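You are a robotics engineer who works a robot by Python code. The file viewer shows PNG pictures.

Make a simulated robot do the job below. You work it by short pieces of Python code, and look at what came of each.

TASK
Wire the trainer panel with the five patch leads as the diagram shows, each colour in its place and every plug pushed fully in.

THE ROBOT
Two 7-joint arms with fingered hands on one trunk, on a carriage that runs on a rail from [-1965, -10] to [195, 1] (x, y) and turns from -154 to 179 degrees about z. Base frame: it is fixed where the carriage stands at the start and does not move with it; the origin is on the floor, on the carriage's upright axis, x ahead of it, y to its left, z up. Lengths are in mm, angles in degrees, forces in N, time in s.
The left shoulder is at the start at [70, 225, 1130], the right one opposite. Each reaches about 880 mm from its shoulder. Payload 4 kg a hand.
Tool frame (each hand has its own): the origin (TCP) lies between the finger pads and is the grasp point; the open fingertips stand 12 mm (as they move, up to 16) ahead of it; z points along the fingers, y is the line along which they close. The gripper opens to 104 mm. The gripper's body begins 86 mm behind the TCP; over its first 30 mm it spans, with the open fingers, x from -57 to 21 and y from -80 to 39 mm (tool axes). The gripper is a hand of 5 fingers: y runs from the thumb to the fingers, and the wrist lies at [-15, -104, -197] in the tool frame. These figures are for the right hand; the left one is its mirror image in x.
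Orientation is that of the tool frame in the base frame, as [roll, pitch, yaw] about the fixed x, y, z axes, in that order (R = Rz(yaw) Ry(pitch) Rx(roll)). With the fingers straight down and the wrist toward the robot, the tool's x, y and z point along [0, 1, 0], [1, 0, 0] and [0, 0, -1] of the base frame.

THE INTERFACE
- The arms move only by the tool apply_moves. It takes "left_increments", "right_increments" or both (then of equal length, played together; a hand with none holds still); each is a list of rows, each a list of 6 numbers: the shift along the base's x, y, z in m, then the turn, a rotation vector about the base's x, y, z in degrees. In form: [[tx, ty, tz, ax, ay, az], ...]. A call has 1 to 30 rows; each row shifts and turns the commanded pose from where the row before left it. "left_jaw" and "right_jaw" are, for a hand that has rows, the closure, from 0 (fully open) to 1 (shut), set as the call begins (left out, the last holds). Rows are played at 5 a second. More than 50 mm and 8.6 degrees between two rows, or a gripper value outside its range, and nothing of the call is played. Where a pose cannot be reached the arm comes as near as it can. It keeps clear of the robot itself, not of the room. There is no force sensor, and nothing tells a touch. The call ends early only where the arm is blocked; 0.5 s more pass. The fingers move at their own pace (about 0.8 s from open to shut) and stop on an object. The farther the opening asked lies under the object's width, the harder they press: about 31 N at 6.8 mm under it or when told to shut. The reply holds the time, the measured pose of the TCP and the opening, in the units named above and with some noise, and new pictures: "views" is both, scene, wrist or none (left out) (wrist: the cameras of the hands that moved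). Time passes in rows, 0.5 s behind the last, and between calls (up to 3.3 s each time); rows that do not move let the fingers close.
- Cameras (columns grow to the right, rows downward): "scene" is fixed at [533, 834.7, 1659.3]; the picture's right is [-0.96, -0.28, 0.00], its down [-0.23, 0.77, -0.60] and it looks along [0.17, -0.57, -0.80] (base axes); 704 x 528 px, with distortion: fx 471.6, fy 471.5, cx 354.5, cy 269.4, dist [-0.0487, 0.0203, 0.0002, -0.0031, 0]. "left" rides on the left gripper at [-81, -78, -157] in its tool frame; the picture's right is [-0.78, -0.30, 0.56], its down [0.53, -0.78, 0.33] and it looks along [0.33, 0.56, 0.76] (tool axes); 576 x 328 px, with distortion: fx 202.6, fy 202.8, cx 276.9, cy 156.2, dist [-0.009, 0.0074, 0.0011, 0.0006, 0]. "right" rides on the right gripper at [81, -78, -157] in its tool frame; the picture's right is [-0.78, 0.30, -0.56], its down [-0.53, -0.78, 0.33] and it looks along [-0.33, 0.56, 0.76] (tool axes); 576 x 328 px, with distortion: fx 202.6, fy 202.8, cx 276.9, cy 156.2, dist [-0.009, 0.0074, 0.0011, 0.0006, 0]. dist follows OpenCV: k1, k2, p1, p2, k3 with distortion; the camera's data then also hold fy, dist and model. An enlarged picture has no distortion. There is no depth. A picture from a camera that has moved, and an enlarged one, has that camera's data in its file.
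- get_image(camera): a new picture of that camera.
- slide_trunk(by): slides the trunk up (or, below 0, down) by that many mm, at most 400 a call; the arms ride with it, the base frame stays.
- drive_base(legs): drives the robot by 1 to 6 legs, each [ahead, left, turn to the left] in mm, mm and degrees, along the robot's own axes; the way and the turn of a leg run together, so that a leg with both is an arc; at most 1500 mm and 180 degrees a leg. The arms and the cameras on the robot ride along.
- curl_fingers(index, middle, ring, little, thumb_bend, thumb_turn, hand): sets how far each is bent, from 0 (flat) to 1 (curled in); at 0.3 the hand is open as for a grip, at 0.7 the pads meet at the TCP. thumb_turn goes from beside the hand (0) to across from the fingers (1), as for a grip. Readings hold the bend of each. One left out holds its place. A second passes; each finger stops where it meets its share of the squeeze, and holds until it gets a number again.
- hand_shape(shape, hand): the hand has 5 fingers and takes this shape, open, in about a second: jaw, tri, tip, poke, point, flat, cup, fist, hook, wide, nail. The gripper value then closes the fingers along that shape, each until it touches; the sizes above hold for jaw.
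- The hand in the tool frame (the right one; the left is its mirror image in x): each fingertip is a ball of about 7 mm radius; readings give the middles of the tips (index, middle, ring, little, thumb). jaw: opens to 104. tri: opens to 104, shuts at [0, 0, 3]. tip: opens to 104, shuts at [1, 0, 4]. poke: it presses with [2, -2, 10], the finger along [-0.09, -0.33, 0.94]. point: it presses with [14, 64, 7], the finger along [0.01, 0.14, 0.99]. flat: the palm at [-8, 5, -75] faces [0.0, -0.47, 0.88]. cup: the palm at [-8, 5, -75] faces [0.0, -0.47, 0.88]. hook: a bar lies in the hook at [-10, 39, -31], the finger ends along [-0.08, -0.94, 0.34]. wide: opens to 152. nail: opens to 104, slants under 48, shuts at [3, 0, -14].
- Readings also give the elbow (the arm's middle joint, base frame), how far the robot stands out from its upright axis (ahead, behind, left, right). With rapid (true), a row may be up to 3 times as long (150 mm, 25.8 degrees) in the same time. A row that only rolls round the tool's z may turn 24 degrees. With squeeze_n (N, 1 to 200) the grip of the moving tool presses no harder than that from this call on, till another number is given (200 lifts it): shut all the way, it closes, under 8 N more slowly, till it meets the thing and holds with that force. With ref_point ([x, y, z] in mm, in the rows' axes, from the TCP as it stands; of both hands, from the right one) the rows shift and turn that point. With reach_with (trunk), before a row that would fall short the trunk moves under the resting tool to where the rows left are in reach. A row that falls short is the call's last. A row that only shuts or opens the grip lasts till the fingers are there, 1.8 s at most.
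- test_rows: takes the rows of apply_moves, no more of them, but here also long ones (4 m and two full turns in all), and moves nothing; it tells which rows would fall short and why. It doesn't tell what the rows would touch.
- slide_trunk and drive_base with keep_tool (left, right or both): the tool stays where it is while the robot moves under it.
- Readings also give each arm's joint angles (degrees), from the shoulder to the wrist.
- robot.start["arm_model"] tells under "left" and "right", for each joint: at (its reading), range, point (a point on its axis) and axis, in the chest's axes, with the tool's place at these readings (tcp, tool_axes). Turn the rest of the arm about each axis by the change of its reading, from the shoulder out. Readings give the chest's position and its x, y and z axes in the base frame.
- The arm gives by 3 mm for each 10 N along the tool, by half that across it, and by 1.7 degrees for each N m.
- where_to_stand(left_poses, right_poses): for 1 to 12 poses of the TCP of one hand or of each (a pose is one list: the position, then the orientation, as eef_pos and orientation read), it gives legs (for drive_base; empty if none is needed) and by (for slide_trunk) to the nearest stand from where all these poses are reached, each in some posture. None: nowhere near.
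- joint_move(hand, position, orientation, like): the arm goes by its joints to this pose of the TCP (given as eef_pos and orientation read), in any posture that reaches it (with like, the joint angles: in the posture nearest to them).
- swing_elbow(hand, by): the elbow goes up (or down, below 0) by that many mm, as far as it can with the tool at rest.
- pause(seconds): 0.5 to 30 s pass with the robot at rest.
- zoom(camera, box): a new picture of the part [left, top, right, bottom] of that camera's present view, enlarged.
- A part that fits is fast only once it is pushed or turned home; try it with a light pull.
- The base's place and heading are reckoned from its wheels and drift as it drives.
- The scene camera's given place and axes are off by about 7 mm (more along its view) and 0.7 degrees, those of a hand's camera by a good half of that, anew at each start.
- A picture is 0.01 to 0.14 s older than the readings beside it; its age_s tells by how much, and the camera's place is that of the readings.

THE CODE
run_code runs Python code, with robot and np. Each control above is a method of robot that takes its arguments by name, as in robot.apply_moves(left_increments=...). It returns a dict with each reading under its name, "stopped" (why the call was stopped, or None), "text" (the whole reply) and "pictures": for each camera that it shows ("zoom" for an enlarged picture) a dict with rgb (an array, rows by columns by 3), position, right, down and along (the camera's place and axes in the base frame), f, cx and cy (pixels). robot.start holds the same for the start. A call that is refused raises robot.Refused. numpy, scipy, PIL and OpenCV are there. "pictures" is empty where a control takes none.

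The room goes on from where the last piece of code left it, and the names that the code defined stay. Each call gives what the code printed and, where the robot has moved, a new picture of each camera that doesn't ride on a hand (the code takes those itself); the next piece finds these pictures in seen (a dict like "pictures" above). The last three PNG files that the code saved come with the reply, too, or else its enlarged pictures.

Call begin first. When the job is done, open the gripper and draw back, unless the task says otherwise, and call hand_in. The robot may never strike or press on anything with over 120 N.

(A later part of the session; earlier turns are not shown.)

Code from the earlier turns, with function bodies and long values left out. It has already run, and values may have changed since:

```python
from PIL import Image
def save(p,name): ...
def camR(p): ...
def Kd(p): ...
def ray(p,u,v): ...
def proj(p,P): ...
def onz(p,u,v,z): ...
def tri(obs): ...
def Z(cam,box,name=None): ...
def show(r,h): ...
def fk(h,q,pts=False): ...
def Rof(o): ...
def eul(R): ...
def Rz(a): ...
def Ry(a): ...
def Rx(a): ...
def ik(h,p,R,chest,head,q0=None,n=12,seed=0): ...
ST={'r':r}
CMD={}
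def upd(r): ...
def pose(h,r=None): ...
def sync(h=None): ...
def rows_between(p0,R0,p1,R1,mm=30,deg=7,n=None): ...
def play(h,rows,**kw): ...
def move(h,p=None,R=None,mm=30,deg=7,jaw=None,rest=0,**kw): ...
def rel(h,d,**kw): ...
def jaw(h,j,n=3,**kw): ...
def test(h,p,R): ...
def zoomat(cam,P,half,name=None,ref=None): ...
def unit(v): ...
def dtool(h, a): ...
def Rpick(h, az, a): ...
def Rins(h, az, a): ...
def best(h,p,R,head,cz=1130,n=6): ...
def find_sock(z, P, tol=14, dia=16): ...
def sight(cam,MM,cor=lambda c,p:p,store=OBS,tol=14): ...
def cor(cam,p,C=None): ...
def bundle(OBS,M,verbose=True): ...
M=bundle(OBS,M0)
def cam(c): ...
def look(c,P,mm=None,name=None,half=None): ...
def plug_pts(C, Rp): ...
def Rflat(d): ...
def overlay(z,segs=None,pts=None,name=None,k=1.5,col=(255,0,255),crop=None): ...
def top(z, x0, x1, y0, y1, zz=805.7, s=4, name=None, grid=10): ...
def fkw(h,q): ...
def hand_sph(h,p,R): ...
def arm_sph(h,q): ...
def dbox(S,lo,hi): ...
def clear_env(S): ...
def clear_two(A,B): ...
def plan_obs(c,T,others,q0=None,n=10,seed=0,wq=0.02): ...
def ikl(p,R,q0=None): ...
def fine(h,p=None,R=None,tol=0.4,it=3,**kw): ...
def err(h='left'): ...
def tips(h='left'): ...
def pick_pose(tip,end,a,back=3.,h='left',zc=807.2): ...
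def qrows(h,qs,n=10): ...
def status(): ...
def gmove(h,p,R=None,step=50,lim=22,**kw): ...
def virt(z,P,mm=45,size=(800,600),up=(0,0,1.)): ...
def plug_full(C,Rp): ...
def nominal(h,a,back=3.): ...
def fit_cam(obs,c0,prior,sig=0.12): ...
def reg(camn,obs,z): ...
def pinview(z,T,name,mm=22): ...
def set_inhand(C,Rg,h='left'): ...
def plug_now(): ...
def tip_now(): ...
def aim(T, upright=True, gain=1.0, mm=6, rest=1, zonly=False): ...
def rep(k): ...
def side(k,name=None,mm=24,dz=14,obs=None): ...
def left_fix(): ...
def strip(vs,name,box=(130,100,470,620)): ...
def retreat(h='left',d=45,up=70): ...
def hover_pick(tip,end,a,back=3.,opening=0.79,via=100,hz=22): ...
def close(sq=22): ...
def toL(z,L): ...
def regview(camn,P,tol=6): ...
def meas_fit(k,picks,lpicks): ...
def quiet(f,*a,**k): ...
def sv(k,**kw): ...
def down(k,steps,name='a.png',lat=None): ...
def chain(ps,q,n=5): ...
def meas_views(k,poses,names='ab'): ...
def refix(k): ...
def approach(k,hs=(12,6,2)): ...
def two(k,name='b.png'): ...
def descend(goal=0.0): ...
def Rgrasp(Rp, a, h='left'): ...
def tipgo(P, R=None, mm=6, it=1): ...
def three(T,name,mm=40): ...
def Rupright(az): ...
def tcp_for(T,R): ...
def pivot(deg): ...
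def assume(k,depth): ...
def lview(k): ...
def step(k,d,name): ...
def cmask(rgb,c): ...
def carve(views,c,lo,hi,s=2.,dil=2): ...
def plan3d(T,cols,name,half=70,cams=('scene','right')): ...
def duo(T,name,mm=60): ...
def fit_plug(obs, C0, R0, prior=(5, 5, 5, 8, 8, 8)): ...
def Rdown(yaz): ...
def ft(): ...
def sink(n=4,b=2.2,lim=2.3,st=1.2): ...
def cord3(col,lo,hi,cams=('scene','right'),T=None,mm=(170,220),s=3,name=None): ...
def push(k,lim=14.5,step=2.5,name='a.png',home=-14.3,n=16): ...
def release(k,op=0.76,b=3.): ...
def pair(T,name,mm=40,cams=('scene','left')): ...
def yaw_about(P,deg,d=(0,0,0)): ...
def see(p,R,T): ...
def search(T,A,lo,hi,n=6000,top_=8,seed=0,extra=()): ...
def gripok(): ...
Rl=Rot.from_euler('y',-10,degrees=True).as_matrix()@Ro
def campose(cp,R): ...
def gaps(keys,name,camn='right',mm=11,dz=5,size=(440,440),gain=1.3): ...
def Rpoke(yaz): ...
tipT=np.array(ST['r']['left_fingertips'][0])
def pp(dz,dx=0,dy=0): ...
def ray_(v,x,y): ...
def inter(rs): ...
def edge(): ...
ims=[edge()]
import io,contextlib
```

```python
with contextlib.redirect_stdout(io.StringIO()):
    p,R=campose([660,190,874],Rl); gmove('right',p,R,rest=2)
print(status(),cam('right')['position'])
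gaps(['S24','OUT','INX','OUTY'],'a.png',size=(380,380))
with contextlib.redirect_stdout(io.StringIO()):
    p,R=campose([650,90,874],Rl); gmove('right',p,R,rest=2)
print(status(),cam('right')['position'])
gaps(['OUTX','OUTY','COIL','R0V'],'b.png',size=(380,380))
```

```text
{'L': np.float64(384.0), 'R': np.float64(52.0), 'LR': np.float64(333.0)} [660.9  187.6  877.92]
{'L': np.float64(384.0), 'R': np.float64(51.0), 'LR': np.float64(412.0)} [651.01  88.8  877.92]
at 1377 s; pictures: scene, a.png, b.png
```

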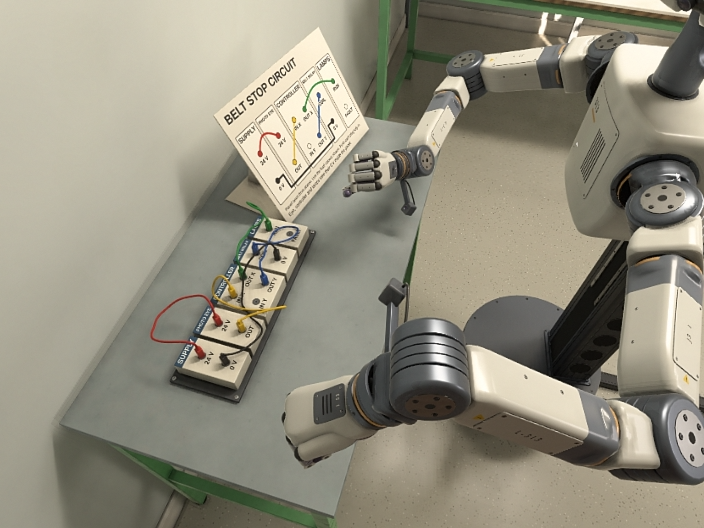

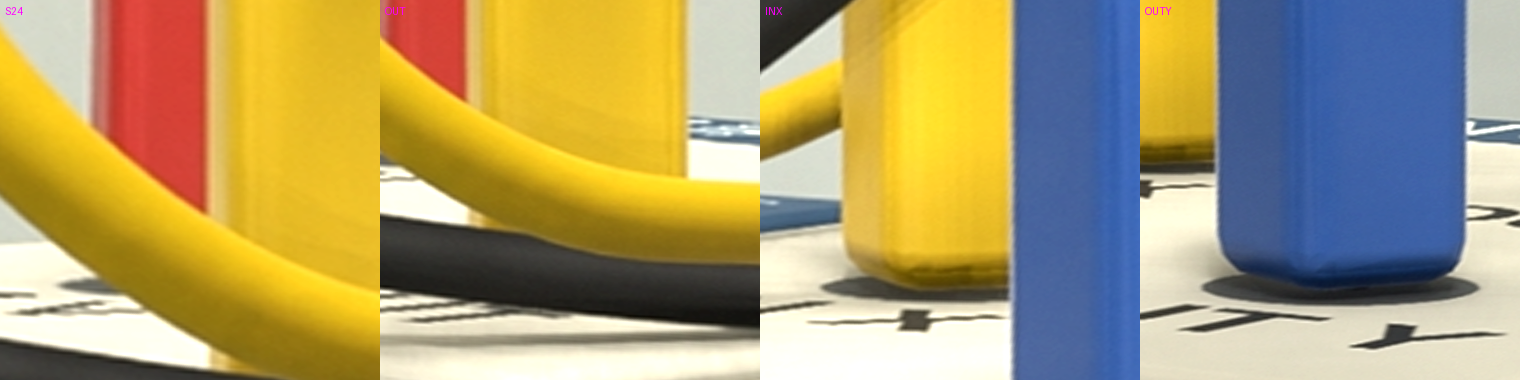

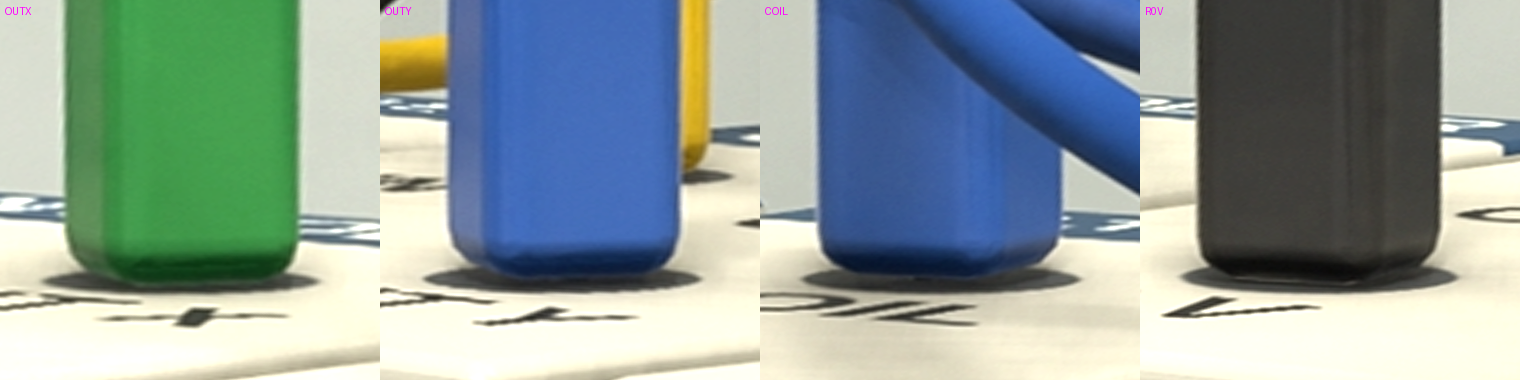

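```python
for cp in ([660,20,866],[680,40,866],[690,90,866]):
    p,R=campose(cp,Rl); 
    print(cp,p.round(),test('right',p,R)[:40],[np.round(see(p,R,M[k])) for k in ('RUN','COIL','R0V')])
```

```text
[660, 20, 866] [790.  96. 987.] every row is in reach
right fingertips a [array([ 94., 233., 235.]), array([ 95., 186., 276.]), array([ 91., 159., 249.])]
[680, 40, 866] [810. 116. 987.] every row is in reach
right fingertips a [array([ 92., 240., 213.]), array([ 93., 187., 254.]), array([ 89., 157., 227.])]
[690, 90, 866] [820. 166. 987.] every row is in reach
right fingertips a [array([ 89., 284., 179.]), array([ 91., 215., 220.]), array([ 85., 184., 193.])]
at 1377 s; pictures: scene
```

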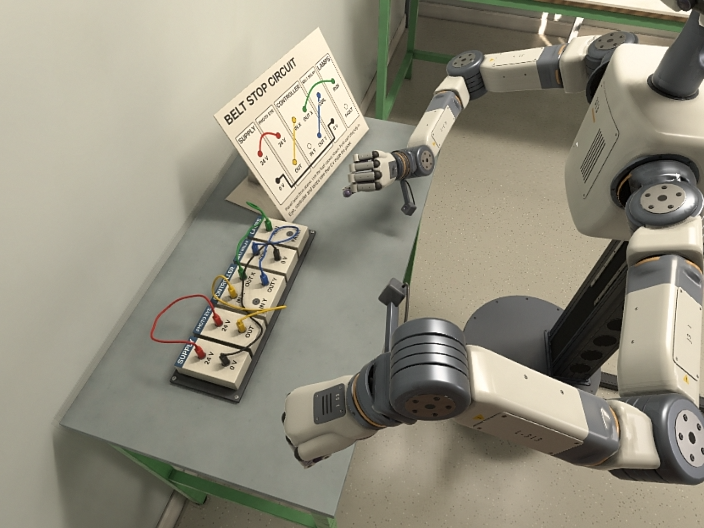

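```python
with contextlib.redirect_stdout(io.StringIO()):
    p,R=campose([680,70,862],Rl); gmove('right',p,R,step=20,rest=2)
print(status(),cam('right')['position'])
gaps(['RUN','COIL','R0V'],'a.png',size=(500,400),mm=10,dz=3)
gaps(['OUTX','OUTY','INX'],'b.png',size=(500,400),mm=10,dz=3)
look('right',[910,300,870],mm=150,name='c.png')
```

```text
{'L': np.float64(384.0), 'R': np.float64(39.0), 'LR': np.float64(443.0)} [679.01  67.6  866.42]
at 1379 s; pictures: scene, a.png, b.png, c.png
```

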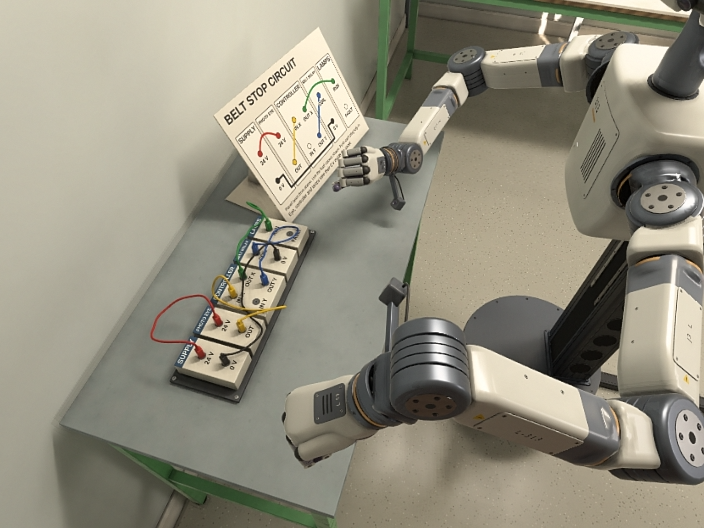

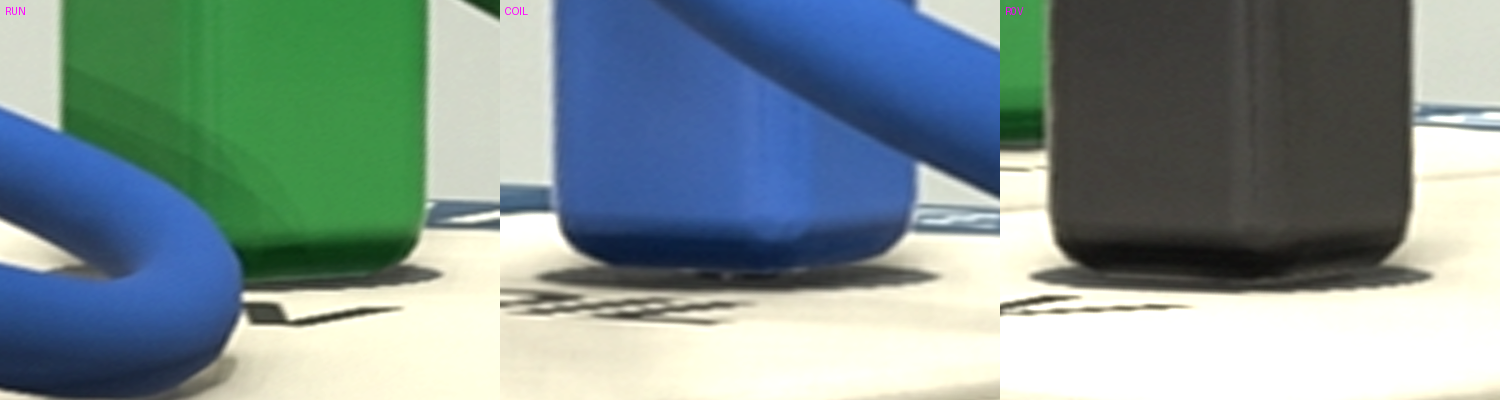

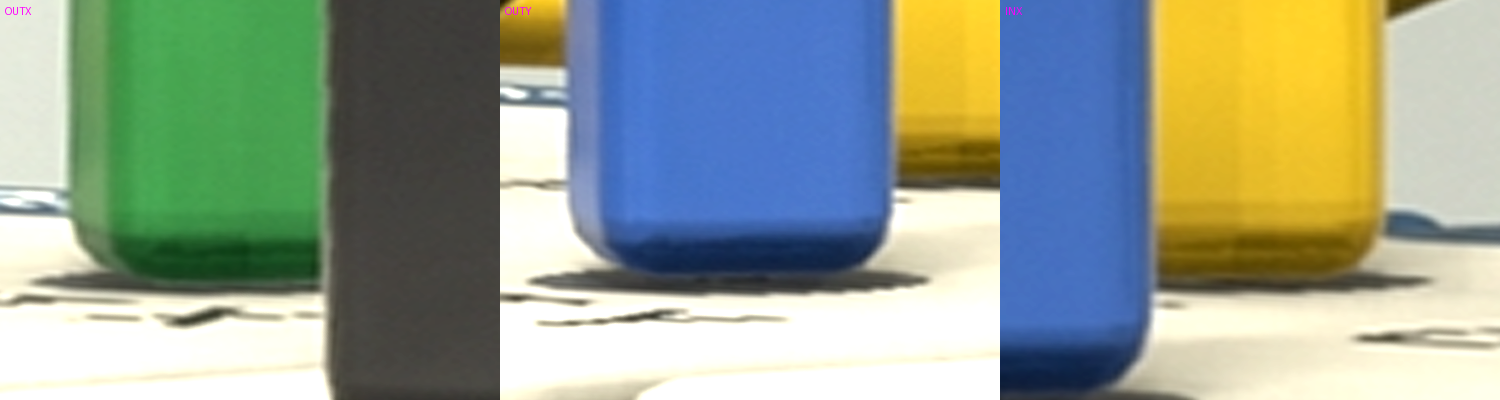

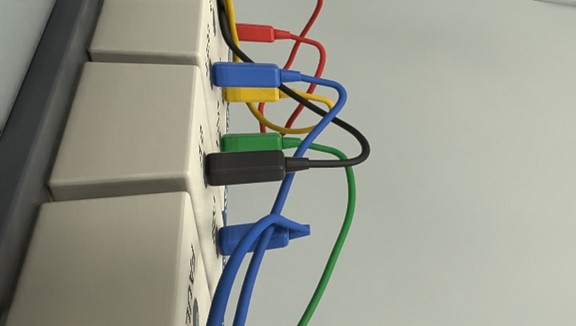

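```python
with contextlib.redirect_stdout(io.StringIO()):
    p,R=campose([600,70,885],Rl); gmove('right',p,R,step=40,rest=1)
print(status())
look('scene',[905,300,870],mm=110,name='a.png')
```

```text
{'L': np.float64(383.0), 'R': np.float64(60.0), 'LR': np.float64(396.0)}
at 1381 s; pictures: scene, a.png
```

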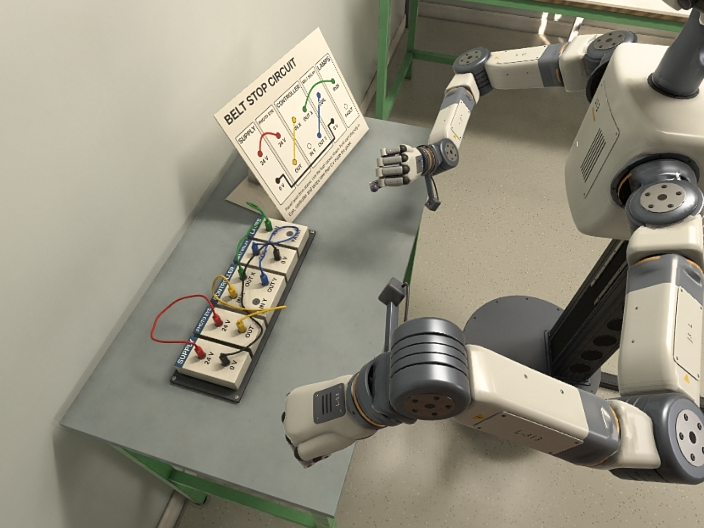

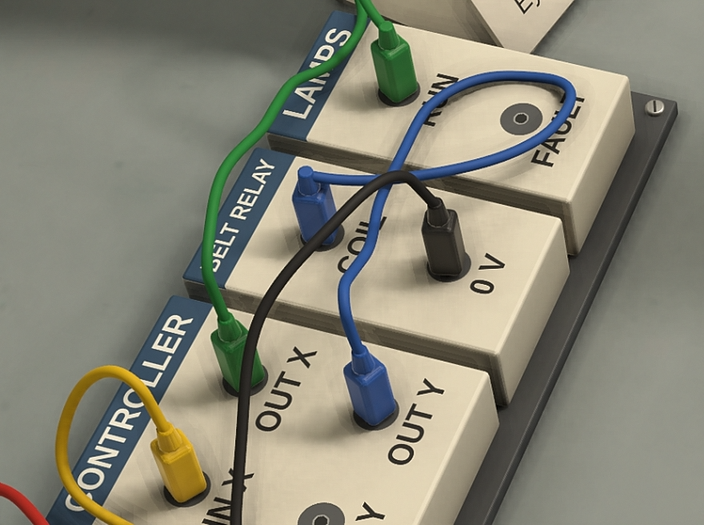

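```python
B=arm_sph('right',np.array(ST['r']['right_joint angles']))
for key in ('COIL','OUTY'):
  for yaz in (-60,-45,-30,-15,0,15,30):
    R=Rpoke(yaz); p=np.array([M[key][0],M[key][1],878.8+7-8])-R@tipT+[7,2,0]
    t=test('left',p,R); 
    try:
        q=ikl(p,R)
    except Exception as e: q=None
    if q is not None:
        A=arm_sph('left',np.array(q)); ce=clear_env(A[4:]).min(1).round(); lr=clear_two(A,B).min().round()
    else: ce=lr=None
    print(key,yaz,t[:60].replace('\n',' '),ce,lr, None if q is None else np.round(q))
```

```text
COIL -60 left hand would fall short: row 10 (row 10: the arm is stret None None None
COIL -45 every row is in reach left fingertips at the last pose, as n [173. 130. 246. 229.] 144.0 [ 71.  15. -33.  24.  88. -66. -65.]
COIL -30 every row is in reach left fingertips at the last pose, as n [170. 132. 224. 263.] 103.0 [ 66.  27. -54.  51.  91. -46. -34.]
COIL -15 every row is in reach left fingertips at the last pose, as n [165. 140. 203. 287.] 74.0 [ 63.  30. -55.  64.  64. -40.   1.]
COIL 0 every row is in reach left fingertips at the last pose, as n [160. 139. 176. 295.] 58.0 [ 62.  30. -58.  71.  39. -45.  34.]
COIL 15 every row is in reach left fingertips at the last pose, as n [161. 140. 151. 275.] 52.0 [ 63.  27. -61.  74.  22. -56.  57.]
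COIL 30 every row is in reach left fingertips at the last pose, as n [161. 138. 119. 244.] 21.0 [ 65.  22. -64.  71.  13. -69.  72.]
OUTY -60 left hand would fall short: row 10 (row 10: the arm is stret None None None
OUTY -45 every row is in reach left fingertips at the last pose, as n [167. 139. 324. 279.] 199.0 [ 63.  28. -33.  42.  92. -69. -60.]
OUTY -30 every row is in reach left fingertips at the last pose, as n [167. 154. 307. 315.] 162.0 [ 59.  38. -45.  62.  91. -51. -35.]
OUTY -15 every row is in reach left fingertips at the last pose, as n [161. 159. 274. 337.] 119.0 [ 55.  40. -46.  74.  68. -43.  -4.]
OUTY 0 every row is in reach left fingertips at the last pose, as n [163. 158. 245. 345.] 84.0 [ 55.  41. -51.  82.  43. -45.  29.]
OUTY 15 every row is in reach left fingertips at the last pose, as n [165. 156. 217. 324.] 63.0 [ 57.  39. -55.  86.  25. -56.  54.]
OUTY 30 every row is in reach left fingertips at the last pose, as n [158. 137. 180. 295.] 62.0 [ 59.  35. -60.  85.  15. -69.  71.]
at 1381 s; pictures: scene
```

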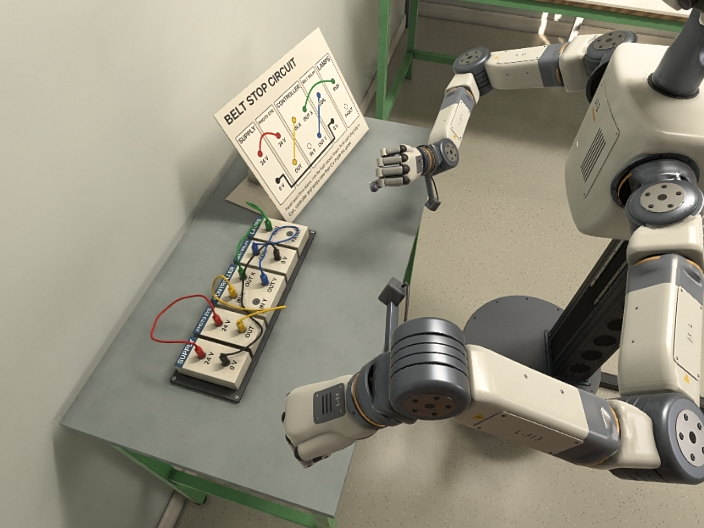

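```python
Rp=Rpoke(-30); tipT=np.array([-1.7,1.0,3.0]); C0=M['COIL']
def pp(dz,dx=0,dy=0): return np.array([C0[0]+dx,C0[1]+dy,878.8+7+dz])-Rp@tipT
with contextlib.redirect_stdout(io.StringIO()):
    gmove('left',pp(150)+[-90,130,0],Rp)
    gmove('left',pp(110),Rp)
print(status(),err()[0])
e=err()[0]
with contextlib.redirect_stdout(io.StringIO()):
    gmove('left',pp(22)-e,Rp,step=30,mm=15,rest=2)
print(status(),err()[0],tips()[0])
vs=duo([C0[0],C0[1],890],'a.png',mm=45)
```

```text
{'L': np.float64(194.0), 'R': np.float64(59.0), 'LR': np.float64(142.0)} [-7.87 -0.15  4.46]
{'L': np.float64(161.0), 'R': np.float64(59.0), 'LR': np.float64(107.0)} [-6.74  0.1   3.83] [935.33 271.48 907.49]
at 1395 s; pictures: scene, a.png
```

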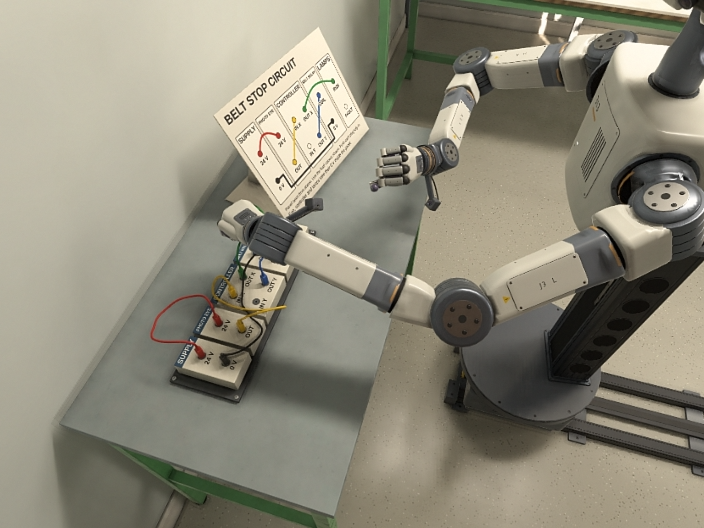

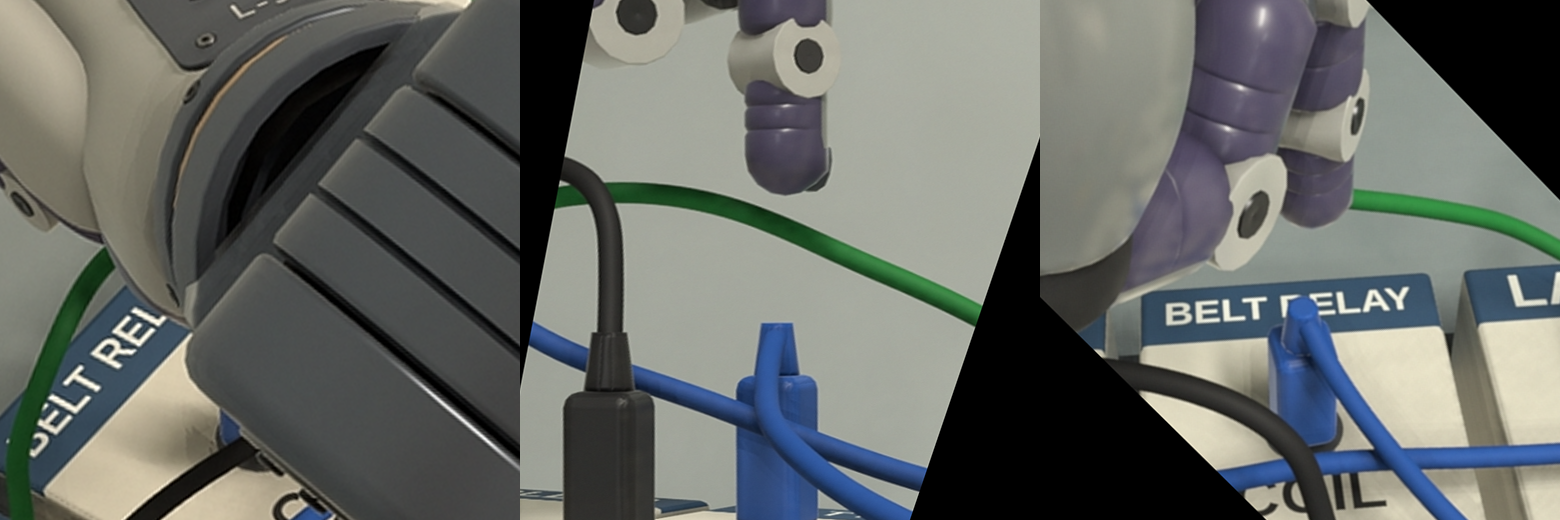

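```python
F=inter([ray_(vs[1],785-520,155),ray_(vs[2],1317-1040,191)])
T=inter([ray_(vs[1],777-520,323),ray_(vs[2],1302-1040,306)])
print(F,T,F[0]-T[0])
d=-(F[0]-T[0]); d[2]=-17; d[:2]=np.clip(d[:2],-3,3)
quiet(move,'left',CMD['left'][0]+d,None,4,7,None,2); print(tips()[0],err()[0])
vs=duo([C0[0],C0[1],880],'a.png',mm=25)
```

```text
(array([931.52, 269.68, 908.04]), [np.float64(0.0), np.float64(0.0)]) (array([932.84, 272.02, 879.19]), [np.float64(0.1), np.float64(0.1)]) [-1.32 -2.34 28.86]
[937.23 274.08 891.39] [-6.16  0.36  4.73]
at 1396 s; pictures: scene, a.png
```

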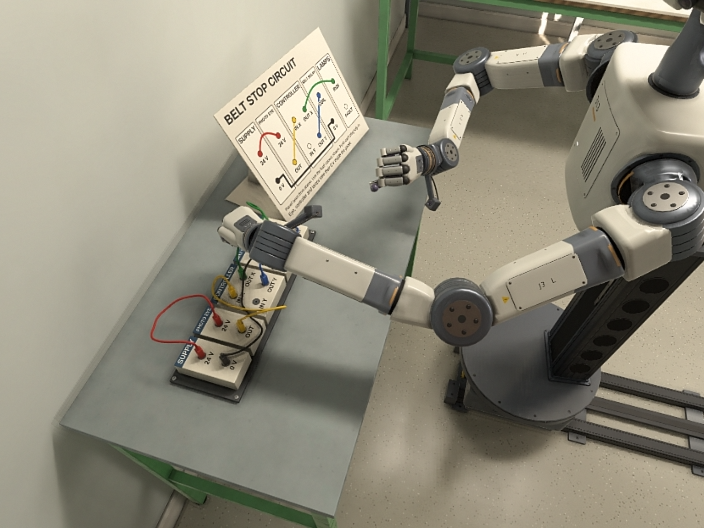

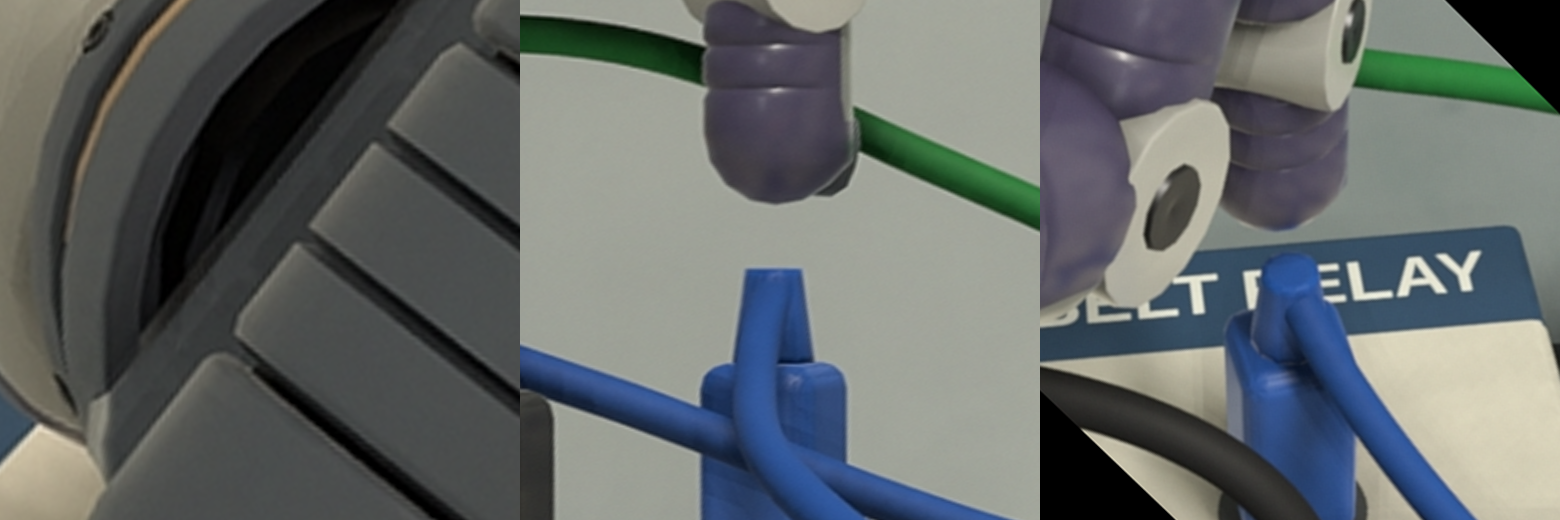

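```python
cr=cam('right')
def edge(k): 
    P=np.array([M[k][0],M[k][1],864.]); return virt(cor('right',zoomat('right',P,48,ref=cr)),P,26,size=(500,620))['rgb']
ims=[edge('COIL')]
quiet(move,'left',CMD['left'][0]+[0,0,-7],None,2,7,None,2); print(tips()[0],err()[0])
for i in range(5):
    quiet(move,'left',CMD['left'][0]+[0,0,-2.3],None,2,7,None,2); print(tips()[0],err()[0],ST['r']['left_fingertips'][0])
    if err()[0][2]>12.5: break
ims.append(edge('COIL'))
quiet(move,'left',CMD['left'][0]+[0,0,30],None,5,7,None,2); print(tips()[0],err()[0])
ims.append(edge('COIL'))
Image.fromarray(np.hstack(ims)).save('b.png')
```

```text
[936.49 275.23 884.54] [-5.86 -0.04  5.23]
[936.74 274.3  883.73] [-6.16 -0.24  7.03] [-1.9, 0.8, 3.3]
[936.85 272.5  882.33] [-6.06 -2.04  7.93] [-1.9, 0.8, 3.3]
[936.57 272.31 881.93] [-6.36 -2.24  9.83] [-1.9, 0.8, 3.3]
[937.17 274.11 882.83] [-5.76 -0.44 13.03] [-1.9, 0.8, 3.3]
[935.45 274.42 903.72] [-7.46 -0.14  3.93]
at 1404 s; pictures: scene, b.png
```

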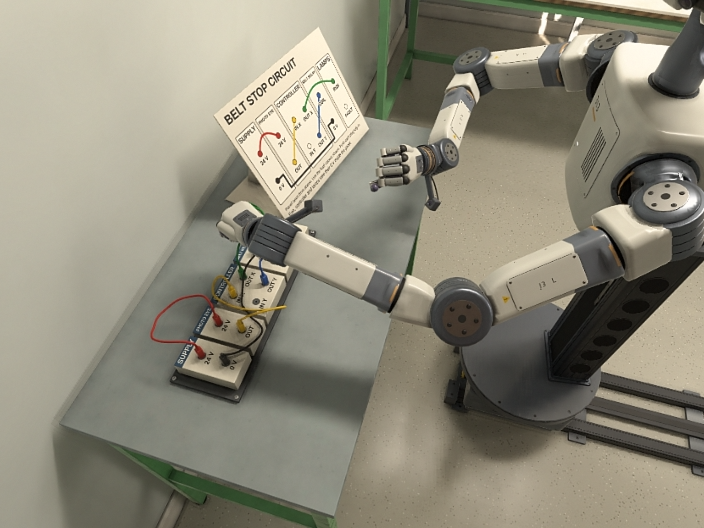

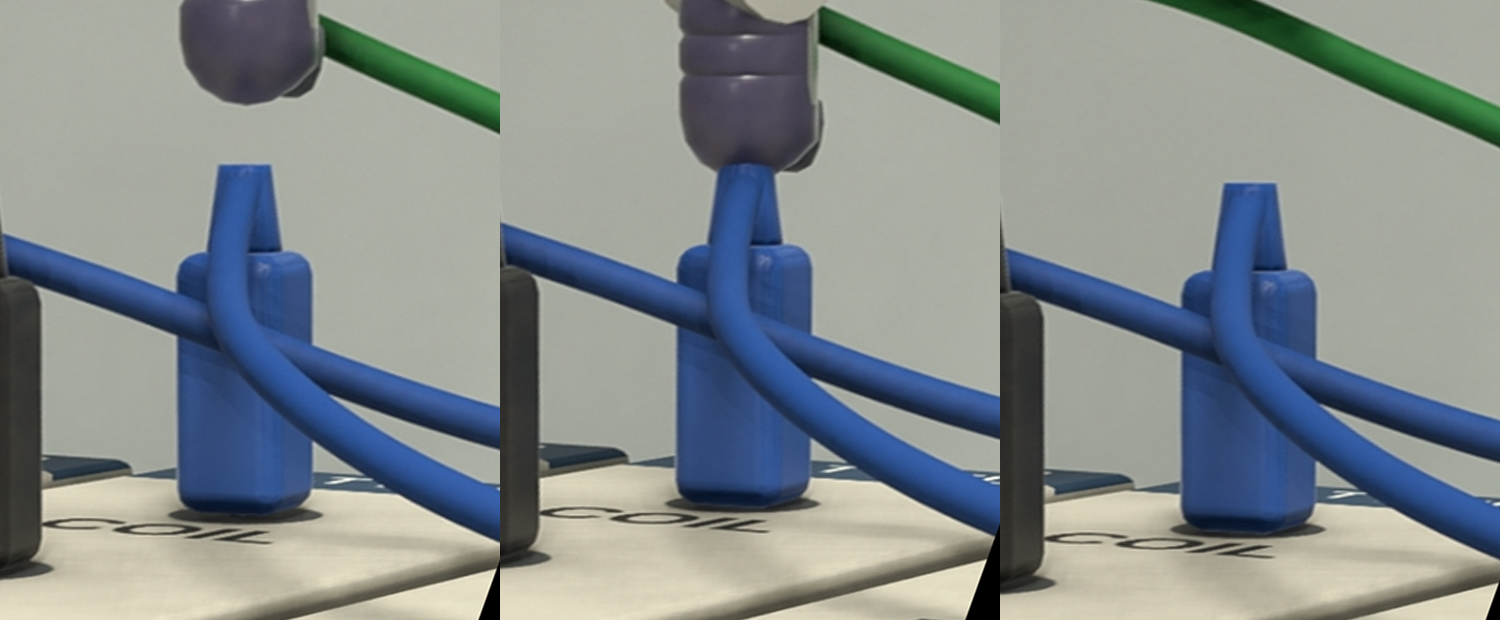

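```python
C0=M['OUTY']; e=np.array([-6.8,0,4.4]); cor_=np.array([2.0,2.0,0])
with contextlib.redirect_stdout(io.StringIO()):
    gmove('left',CMD['left'][0]+[0,0,45])
    gmove('left',pp(65,-4,13)-e+cor_,Rp)
    gmove('left',pp(25,-4,13)-e+cor_,Rp,mm=12,rest=2)
print(status(),err()[0],tips()[0])
vs=duo([C0[0],C0[1],890],'a.png',mm=45)
```

```text
{'L': np.float64(168.0), 'R': np.float64(59.0), 'LR': np.float64(173.0)} [-8.09 -1.6   5.26] [879.84 353.22 911.31]
at 1408 s; pictures: scene, a.png
```

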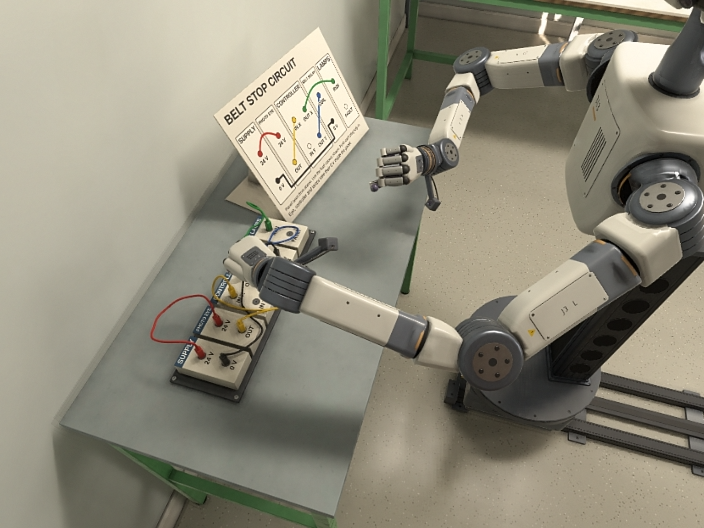

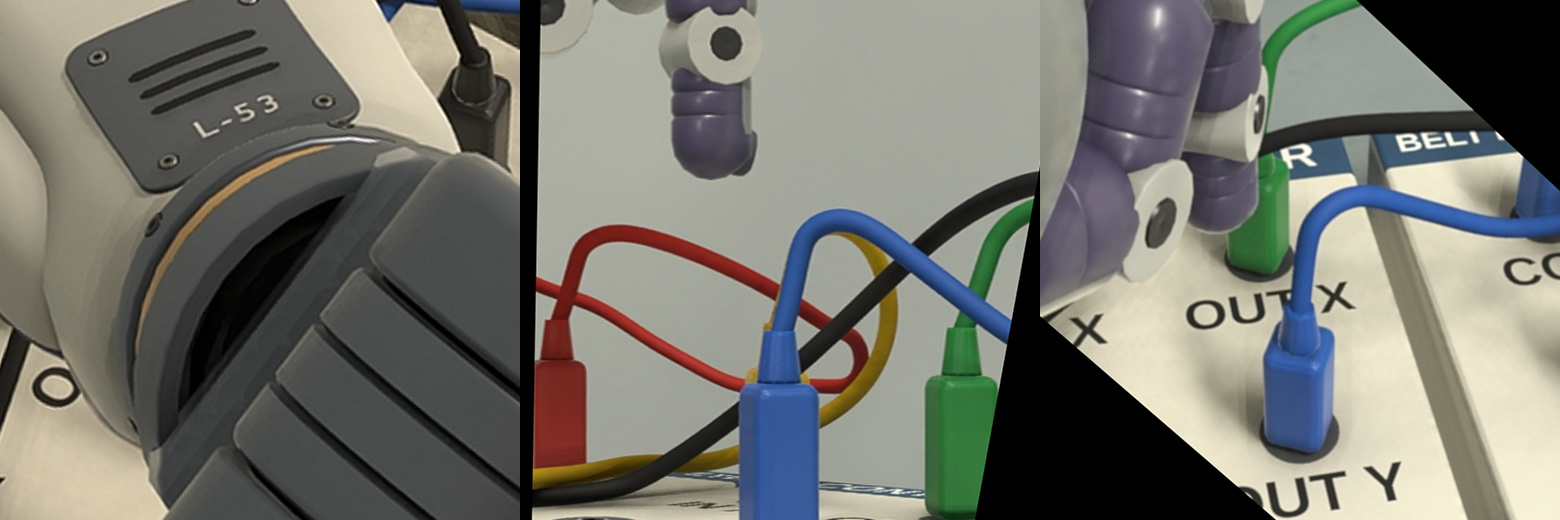

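```python
F=inter([ray_(vs[1],711-520,140),ray_(vs[2],1222-1040,198)])
T=inter([ray_(vs[1],779-520,331),ray_(vs[2],1301-1040,309)])
print(F,T,F[0]-T[0])
D=F[0]-T[0]
quiet(move,'left',CMD['left'][0]+[0,0,-(D[2]-7-4.5)],None,4,7,None,1); print(tips()[0],err()[0])
quiet(move,'left',CMD['left'][0]+[-D[0]-0.5,-D[1]+1.8,0],None,2,7,None,2); print(tips()[0],err()[0])
vs=duo([C0[0],C0[1],880],'a.png',mm=25)
```

```text
(array([879.01, 353.01, 910.9 ]), [np.float64(0.4), np.float64(0.4)]) (array([882.99, 339.84, 877.74]), [np.float64(0.0), np.float64(0.0)]) [-3.99 13.17 33.16]
[880.84 355.22 888.81] [-7.09  0.4   4.42]
[883.69 343.81 888.52] [-6.77  0.17  4.52]
at 1411 s; pictures: scene, a.png
```

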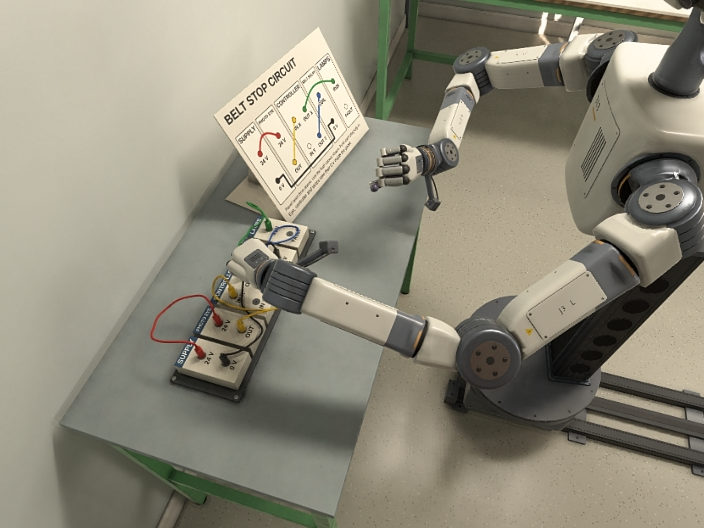

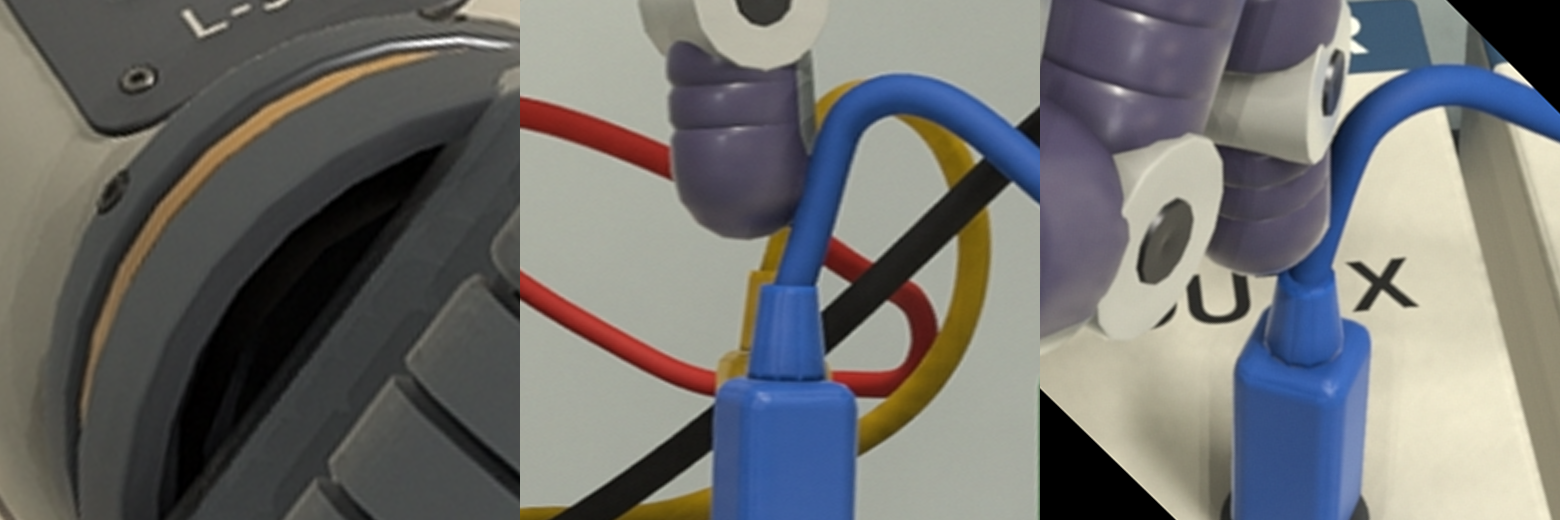

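```python
print(ST['r']['left_fingertips'][0])
quiet(move,'left',CMD['left'][0]+[-3.5,12,0],None,3,7,None,1); print(tips()[0],err()[0])
quiet(move,'left',CMD['left'][0]+[0,0,35],None,8,7,None,2); print(tips()[0],err()[0],ST['r']['left_fingertips'][0])
vs=duo([C0[0],C0[1],875],'a.png',mm=45)
gaps(['OUTY','OUTX','COIL'],'b.png',size=(500,400),mm=10,dz=3)
```

```text
[-2.2, -0.2, 3.4]
[879.5  353.52 890.24] [-7.77 -0.83  5.52]
[881.9  354.02 923.54] [-5.37 -0.33  3.82] [-3.2, 0.9, 3.1]
at 1414 s; pictures: scene, a.png, b.png
```

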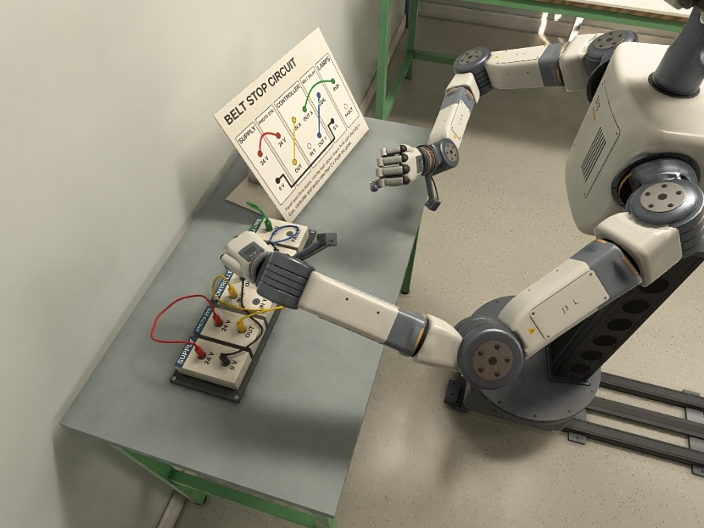

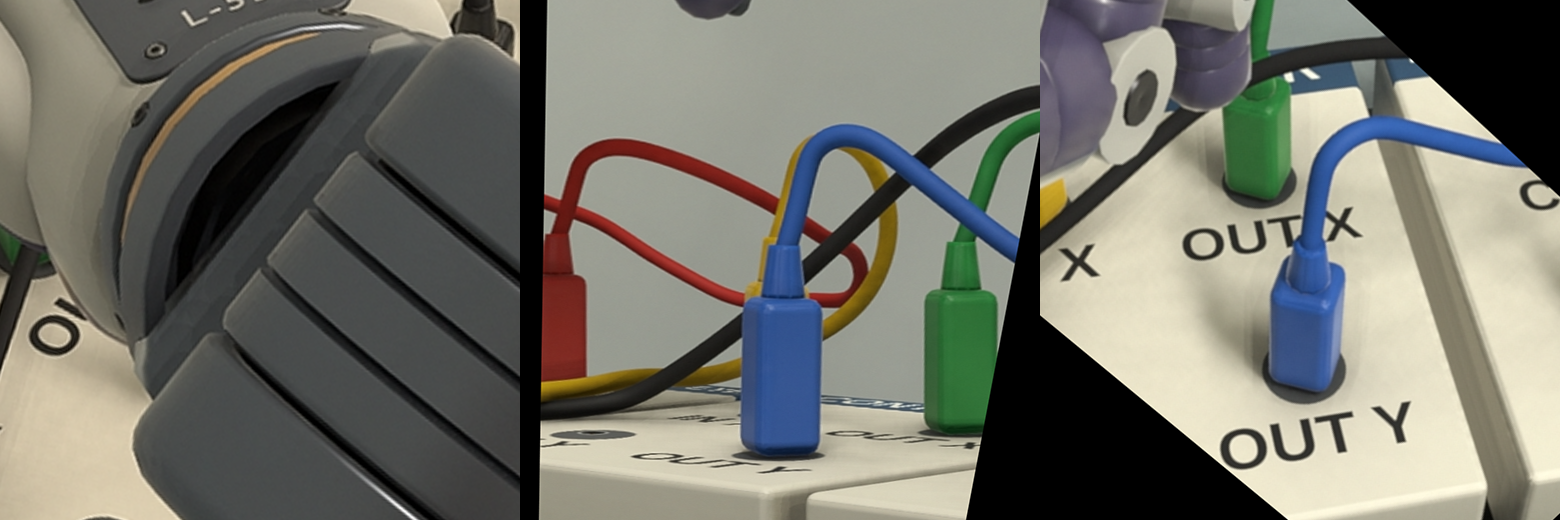

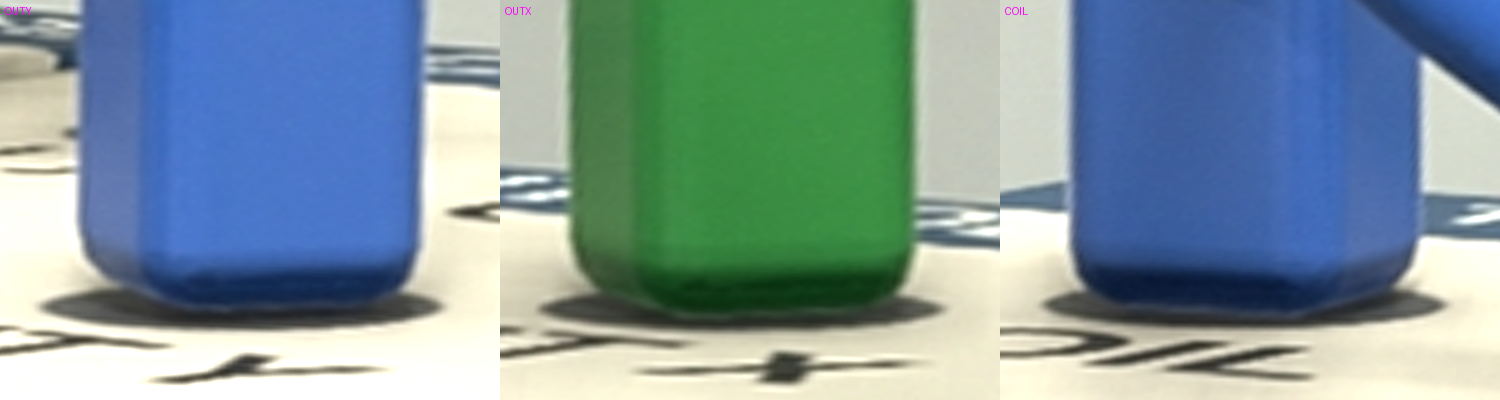

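```python
F=inter([ray_(vs[1],714-520,-22),ray_(vs[2],1212-1040,72)])
T=inter([ray_(vs[1],783-520,245),ray_(vs[2],1309-1040,249)])
print(F,T,F[0]-T[0]); D=F[0]-T[0]
want=np.array([2.2,8.0])
quiet(move,'left',CMD['left'][0]+[want[0]-D[0],want[1]-D[1],0],None,4,7,None,1)
quiet(move,'left',CMD['left'][0]+[0,0,-(D[2]-10)],None,4,7,None,2); print(tips()[0],err()[0])
vs=duo([C0[0],C0[1],880],'a.png',mm=25)
```

```text
(array([880.11, 353.19, 924.12]), [np.float64(0.2), np.float64(0.2)]) (array([882.93, 338.57, 877.77]), [np.float64(0.2), np.float64(0.2)]) [-2.82 14.62 46.34]
[885.   346.92 888.54] [-7.29 -0.8   5.17]
at 1418 s; pictures: scene, a.png
```

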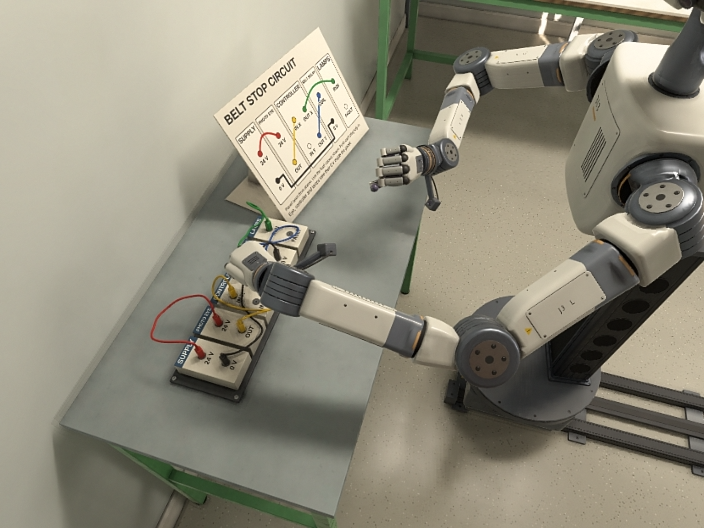

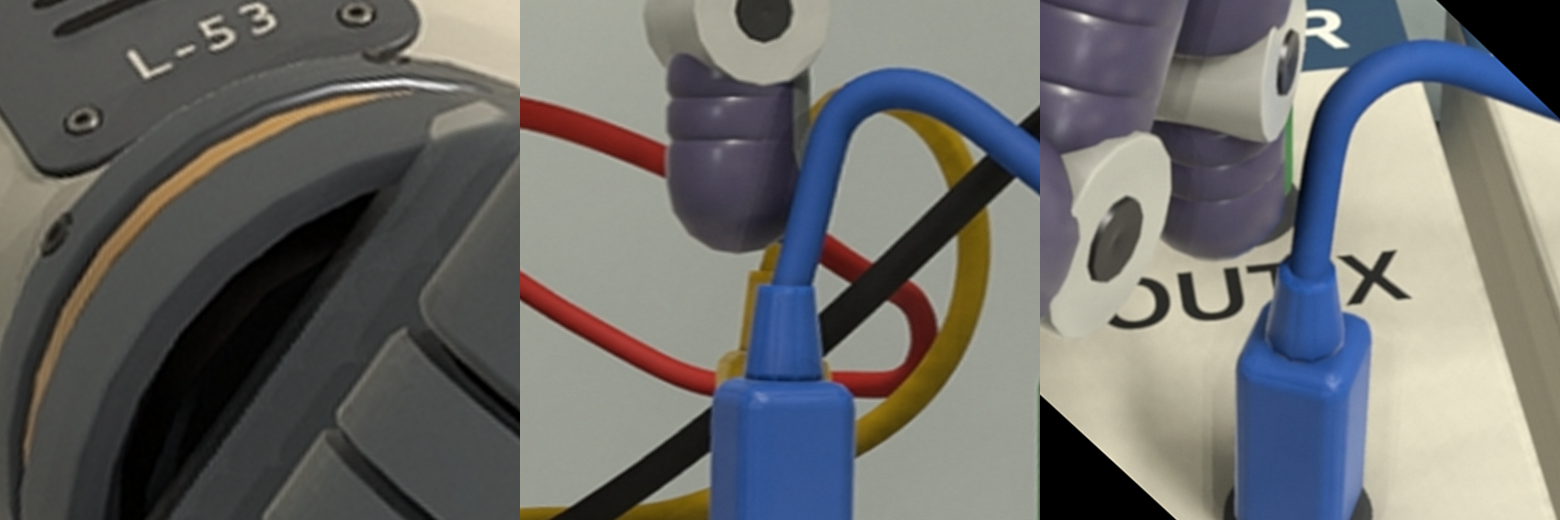

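```python
cr=cam('right'); ims=[edge('OUTY')]
quiet(move,'left',CMD['left'][0]+[-0.5,-2.0,-1],None,2,7,None,1); print(tips()[0],err()[0])
for i in range(5):
    quiet(move,'left',CMD['left'][0]+[0,0,-2.4],None,2,7,None,2); print(tips()[0],err()[0],ST['r']['left_fingertips'][0])
    if err()[0][2]>10.5: break
ims.append(edge('OUTY'))
Image.fromarray(np.hstack(ims)).save('b.png')
vs=duo([C0[0],C0[1],875],'a.png',mm=25)
```

```text
[886.1  345.32 887.64] [-5.69 -0.4   5.27]
[885.4  346.02 884.64] [-6.39  0.3   4.67] [-3.2, 0.9, 3.1]
[884.56 346.94 883.51] [-6.89 -0.1   6.57] [-2.2, -0.2, 3.3]
[885.78 346.43 879.82] [-5.69 -0.6   5.27] [-2.2, -0.2, 3.3]
[884.88 347.21 878.43] [-5.89  0.1   6.27] [-2.5, -0.8, 3.1]
[885.1  347.65 874.23] [-6.89  0.6   4.57] [-1.9, 0.2, 3.5]
at 1423 s; pictures: scene, b.png, a.png
```

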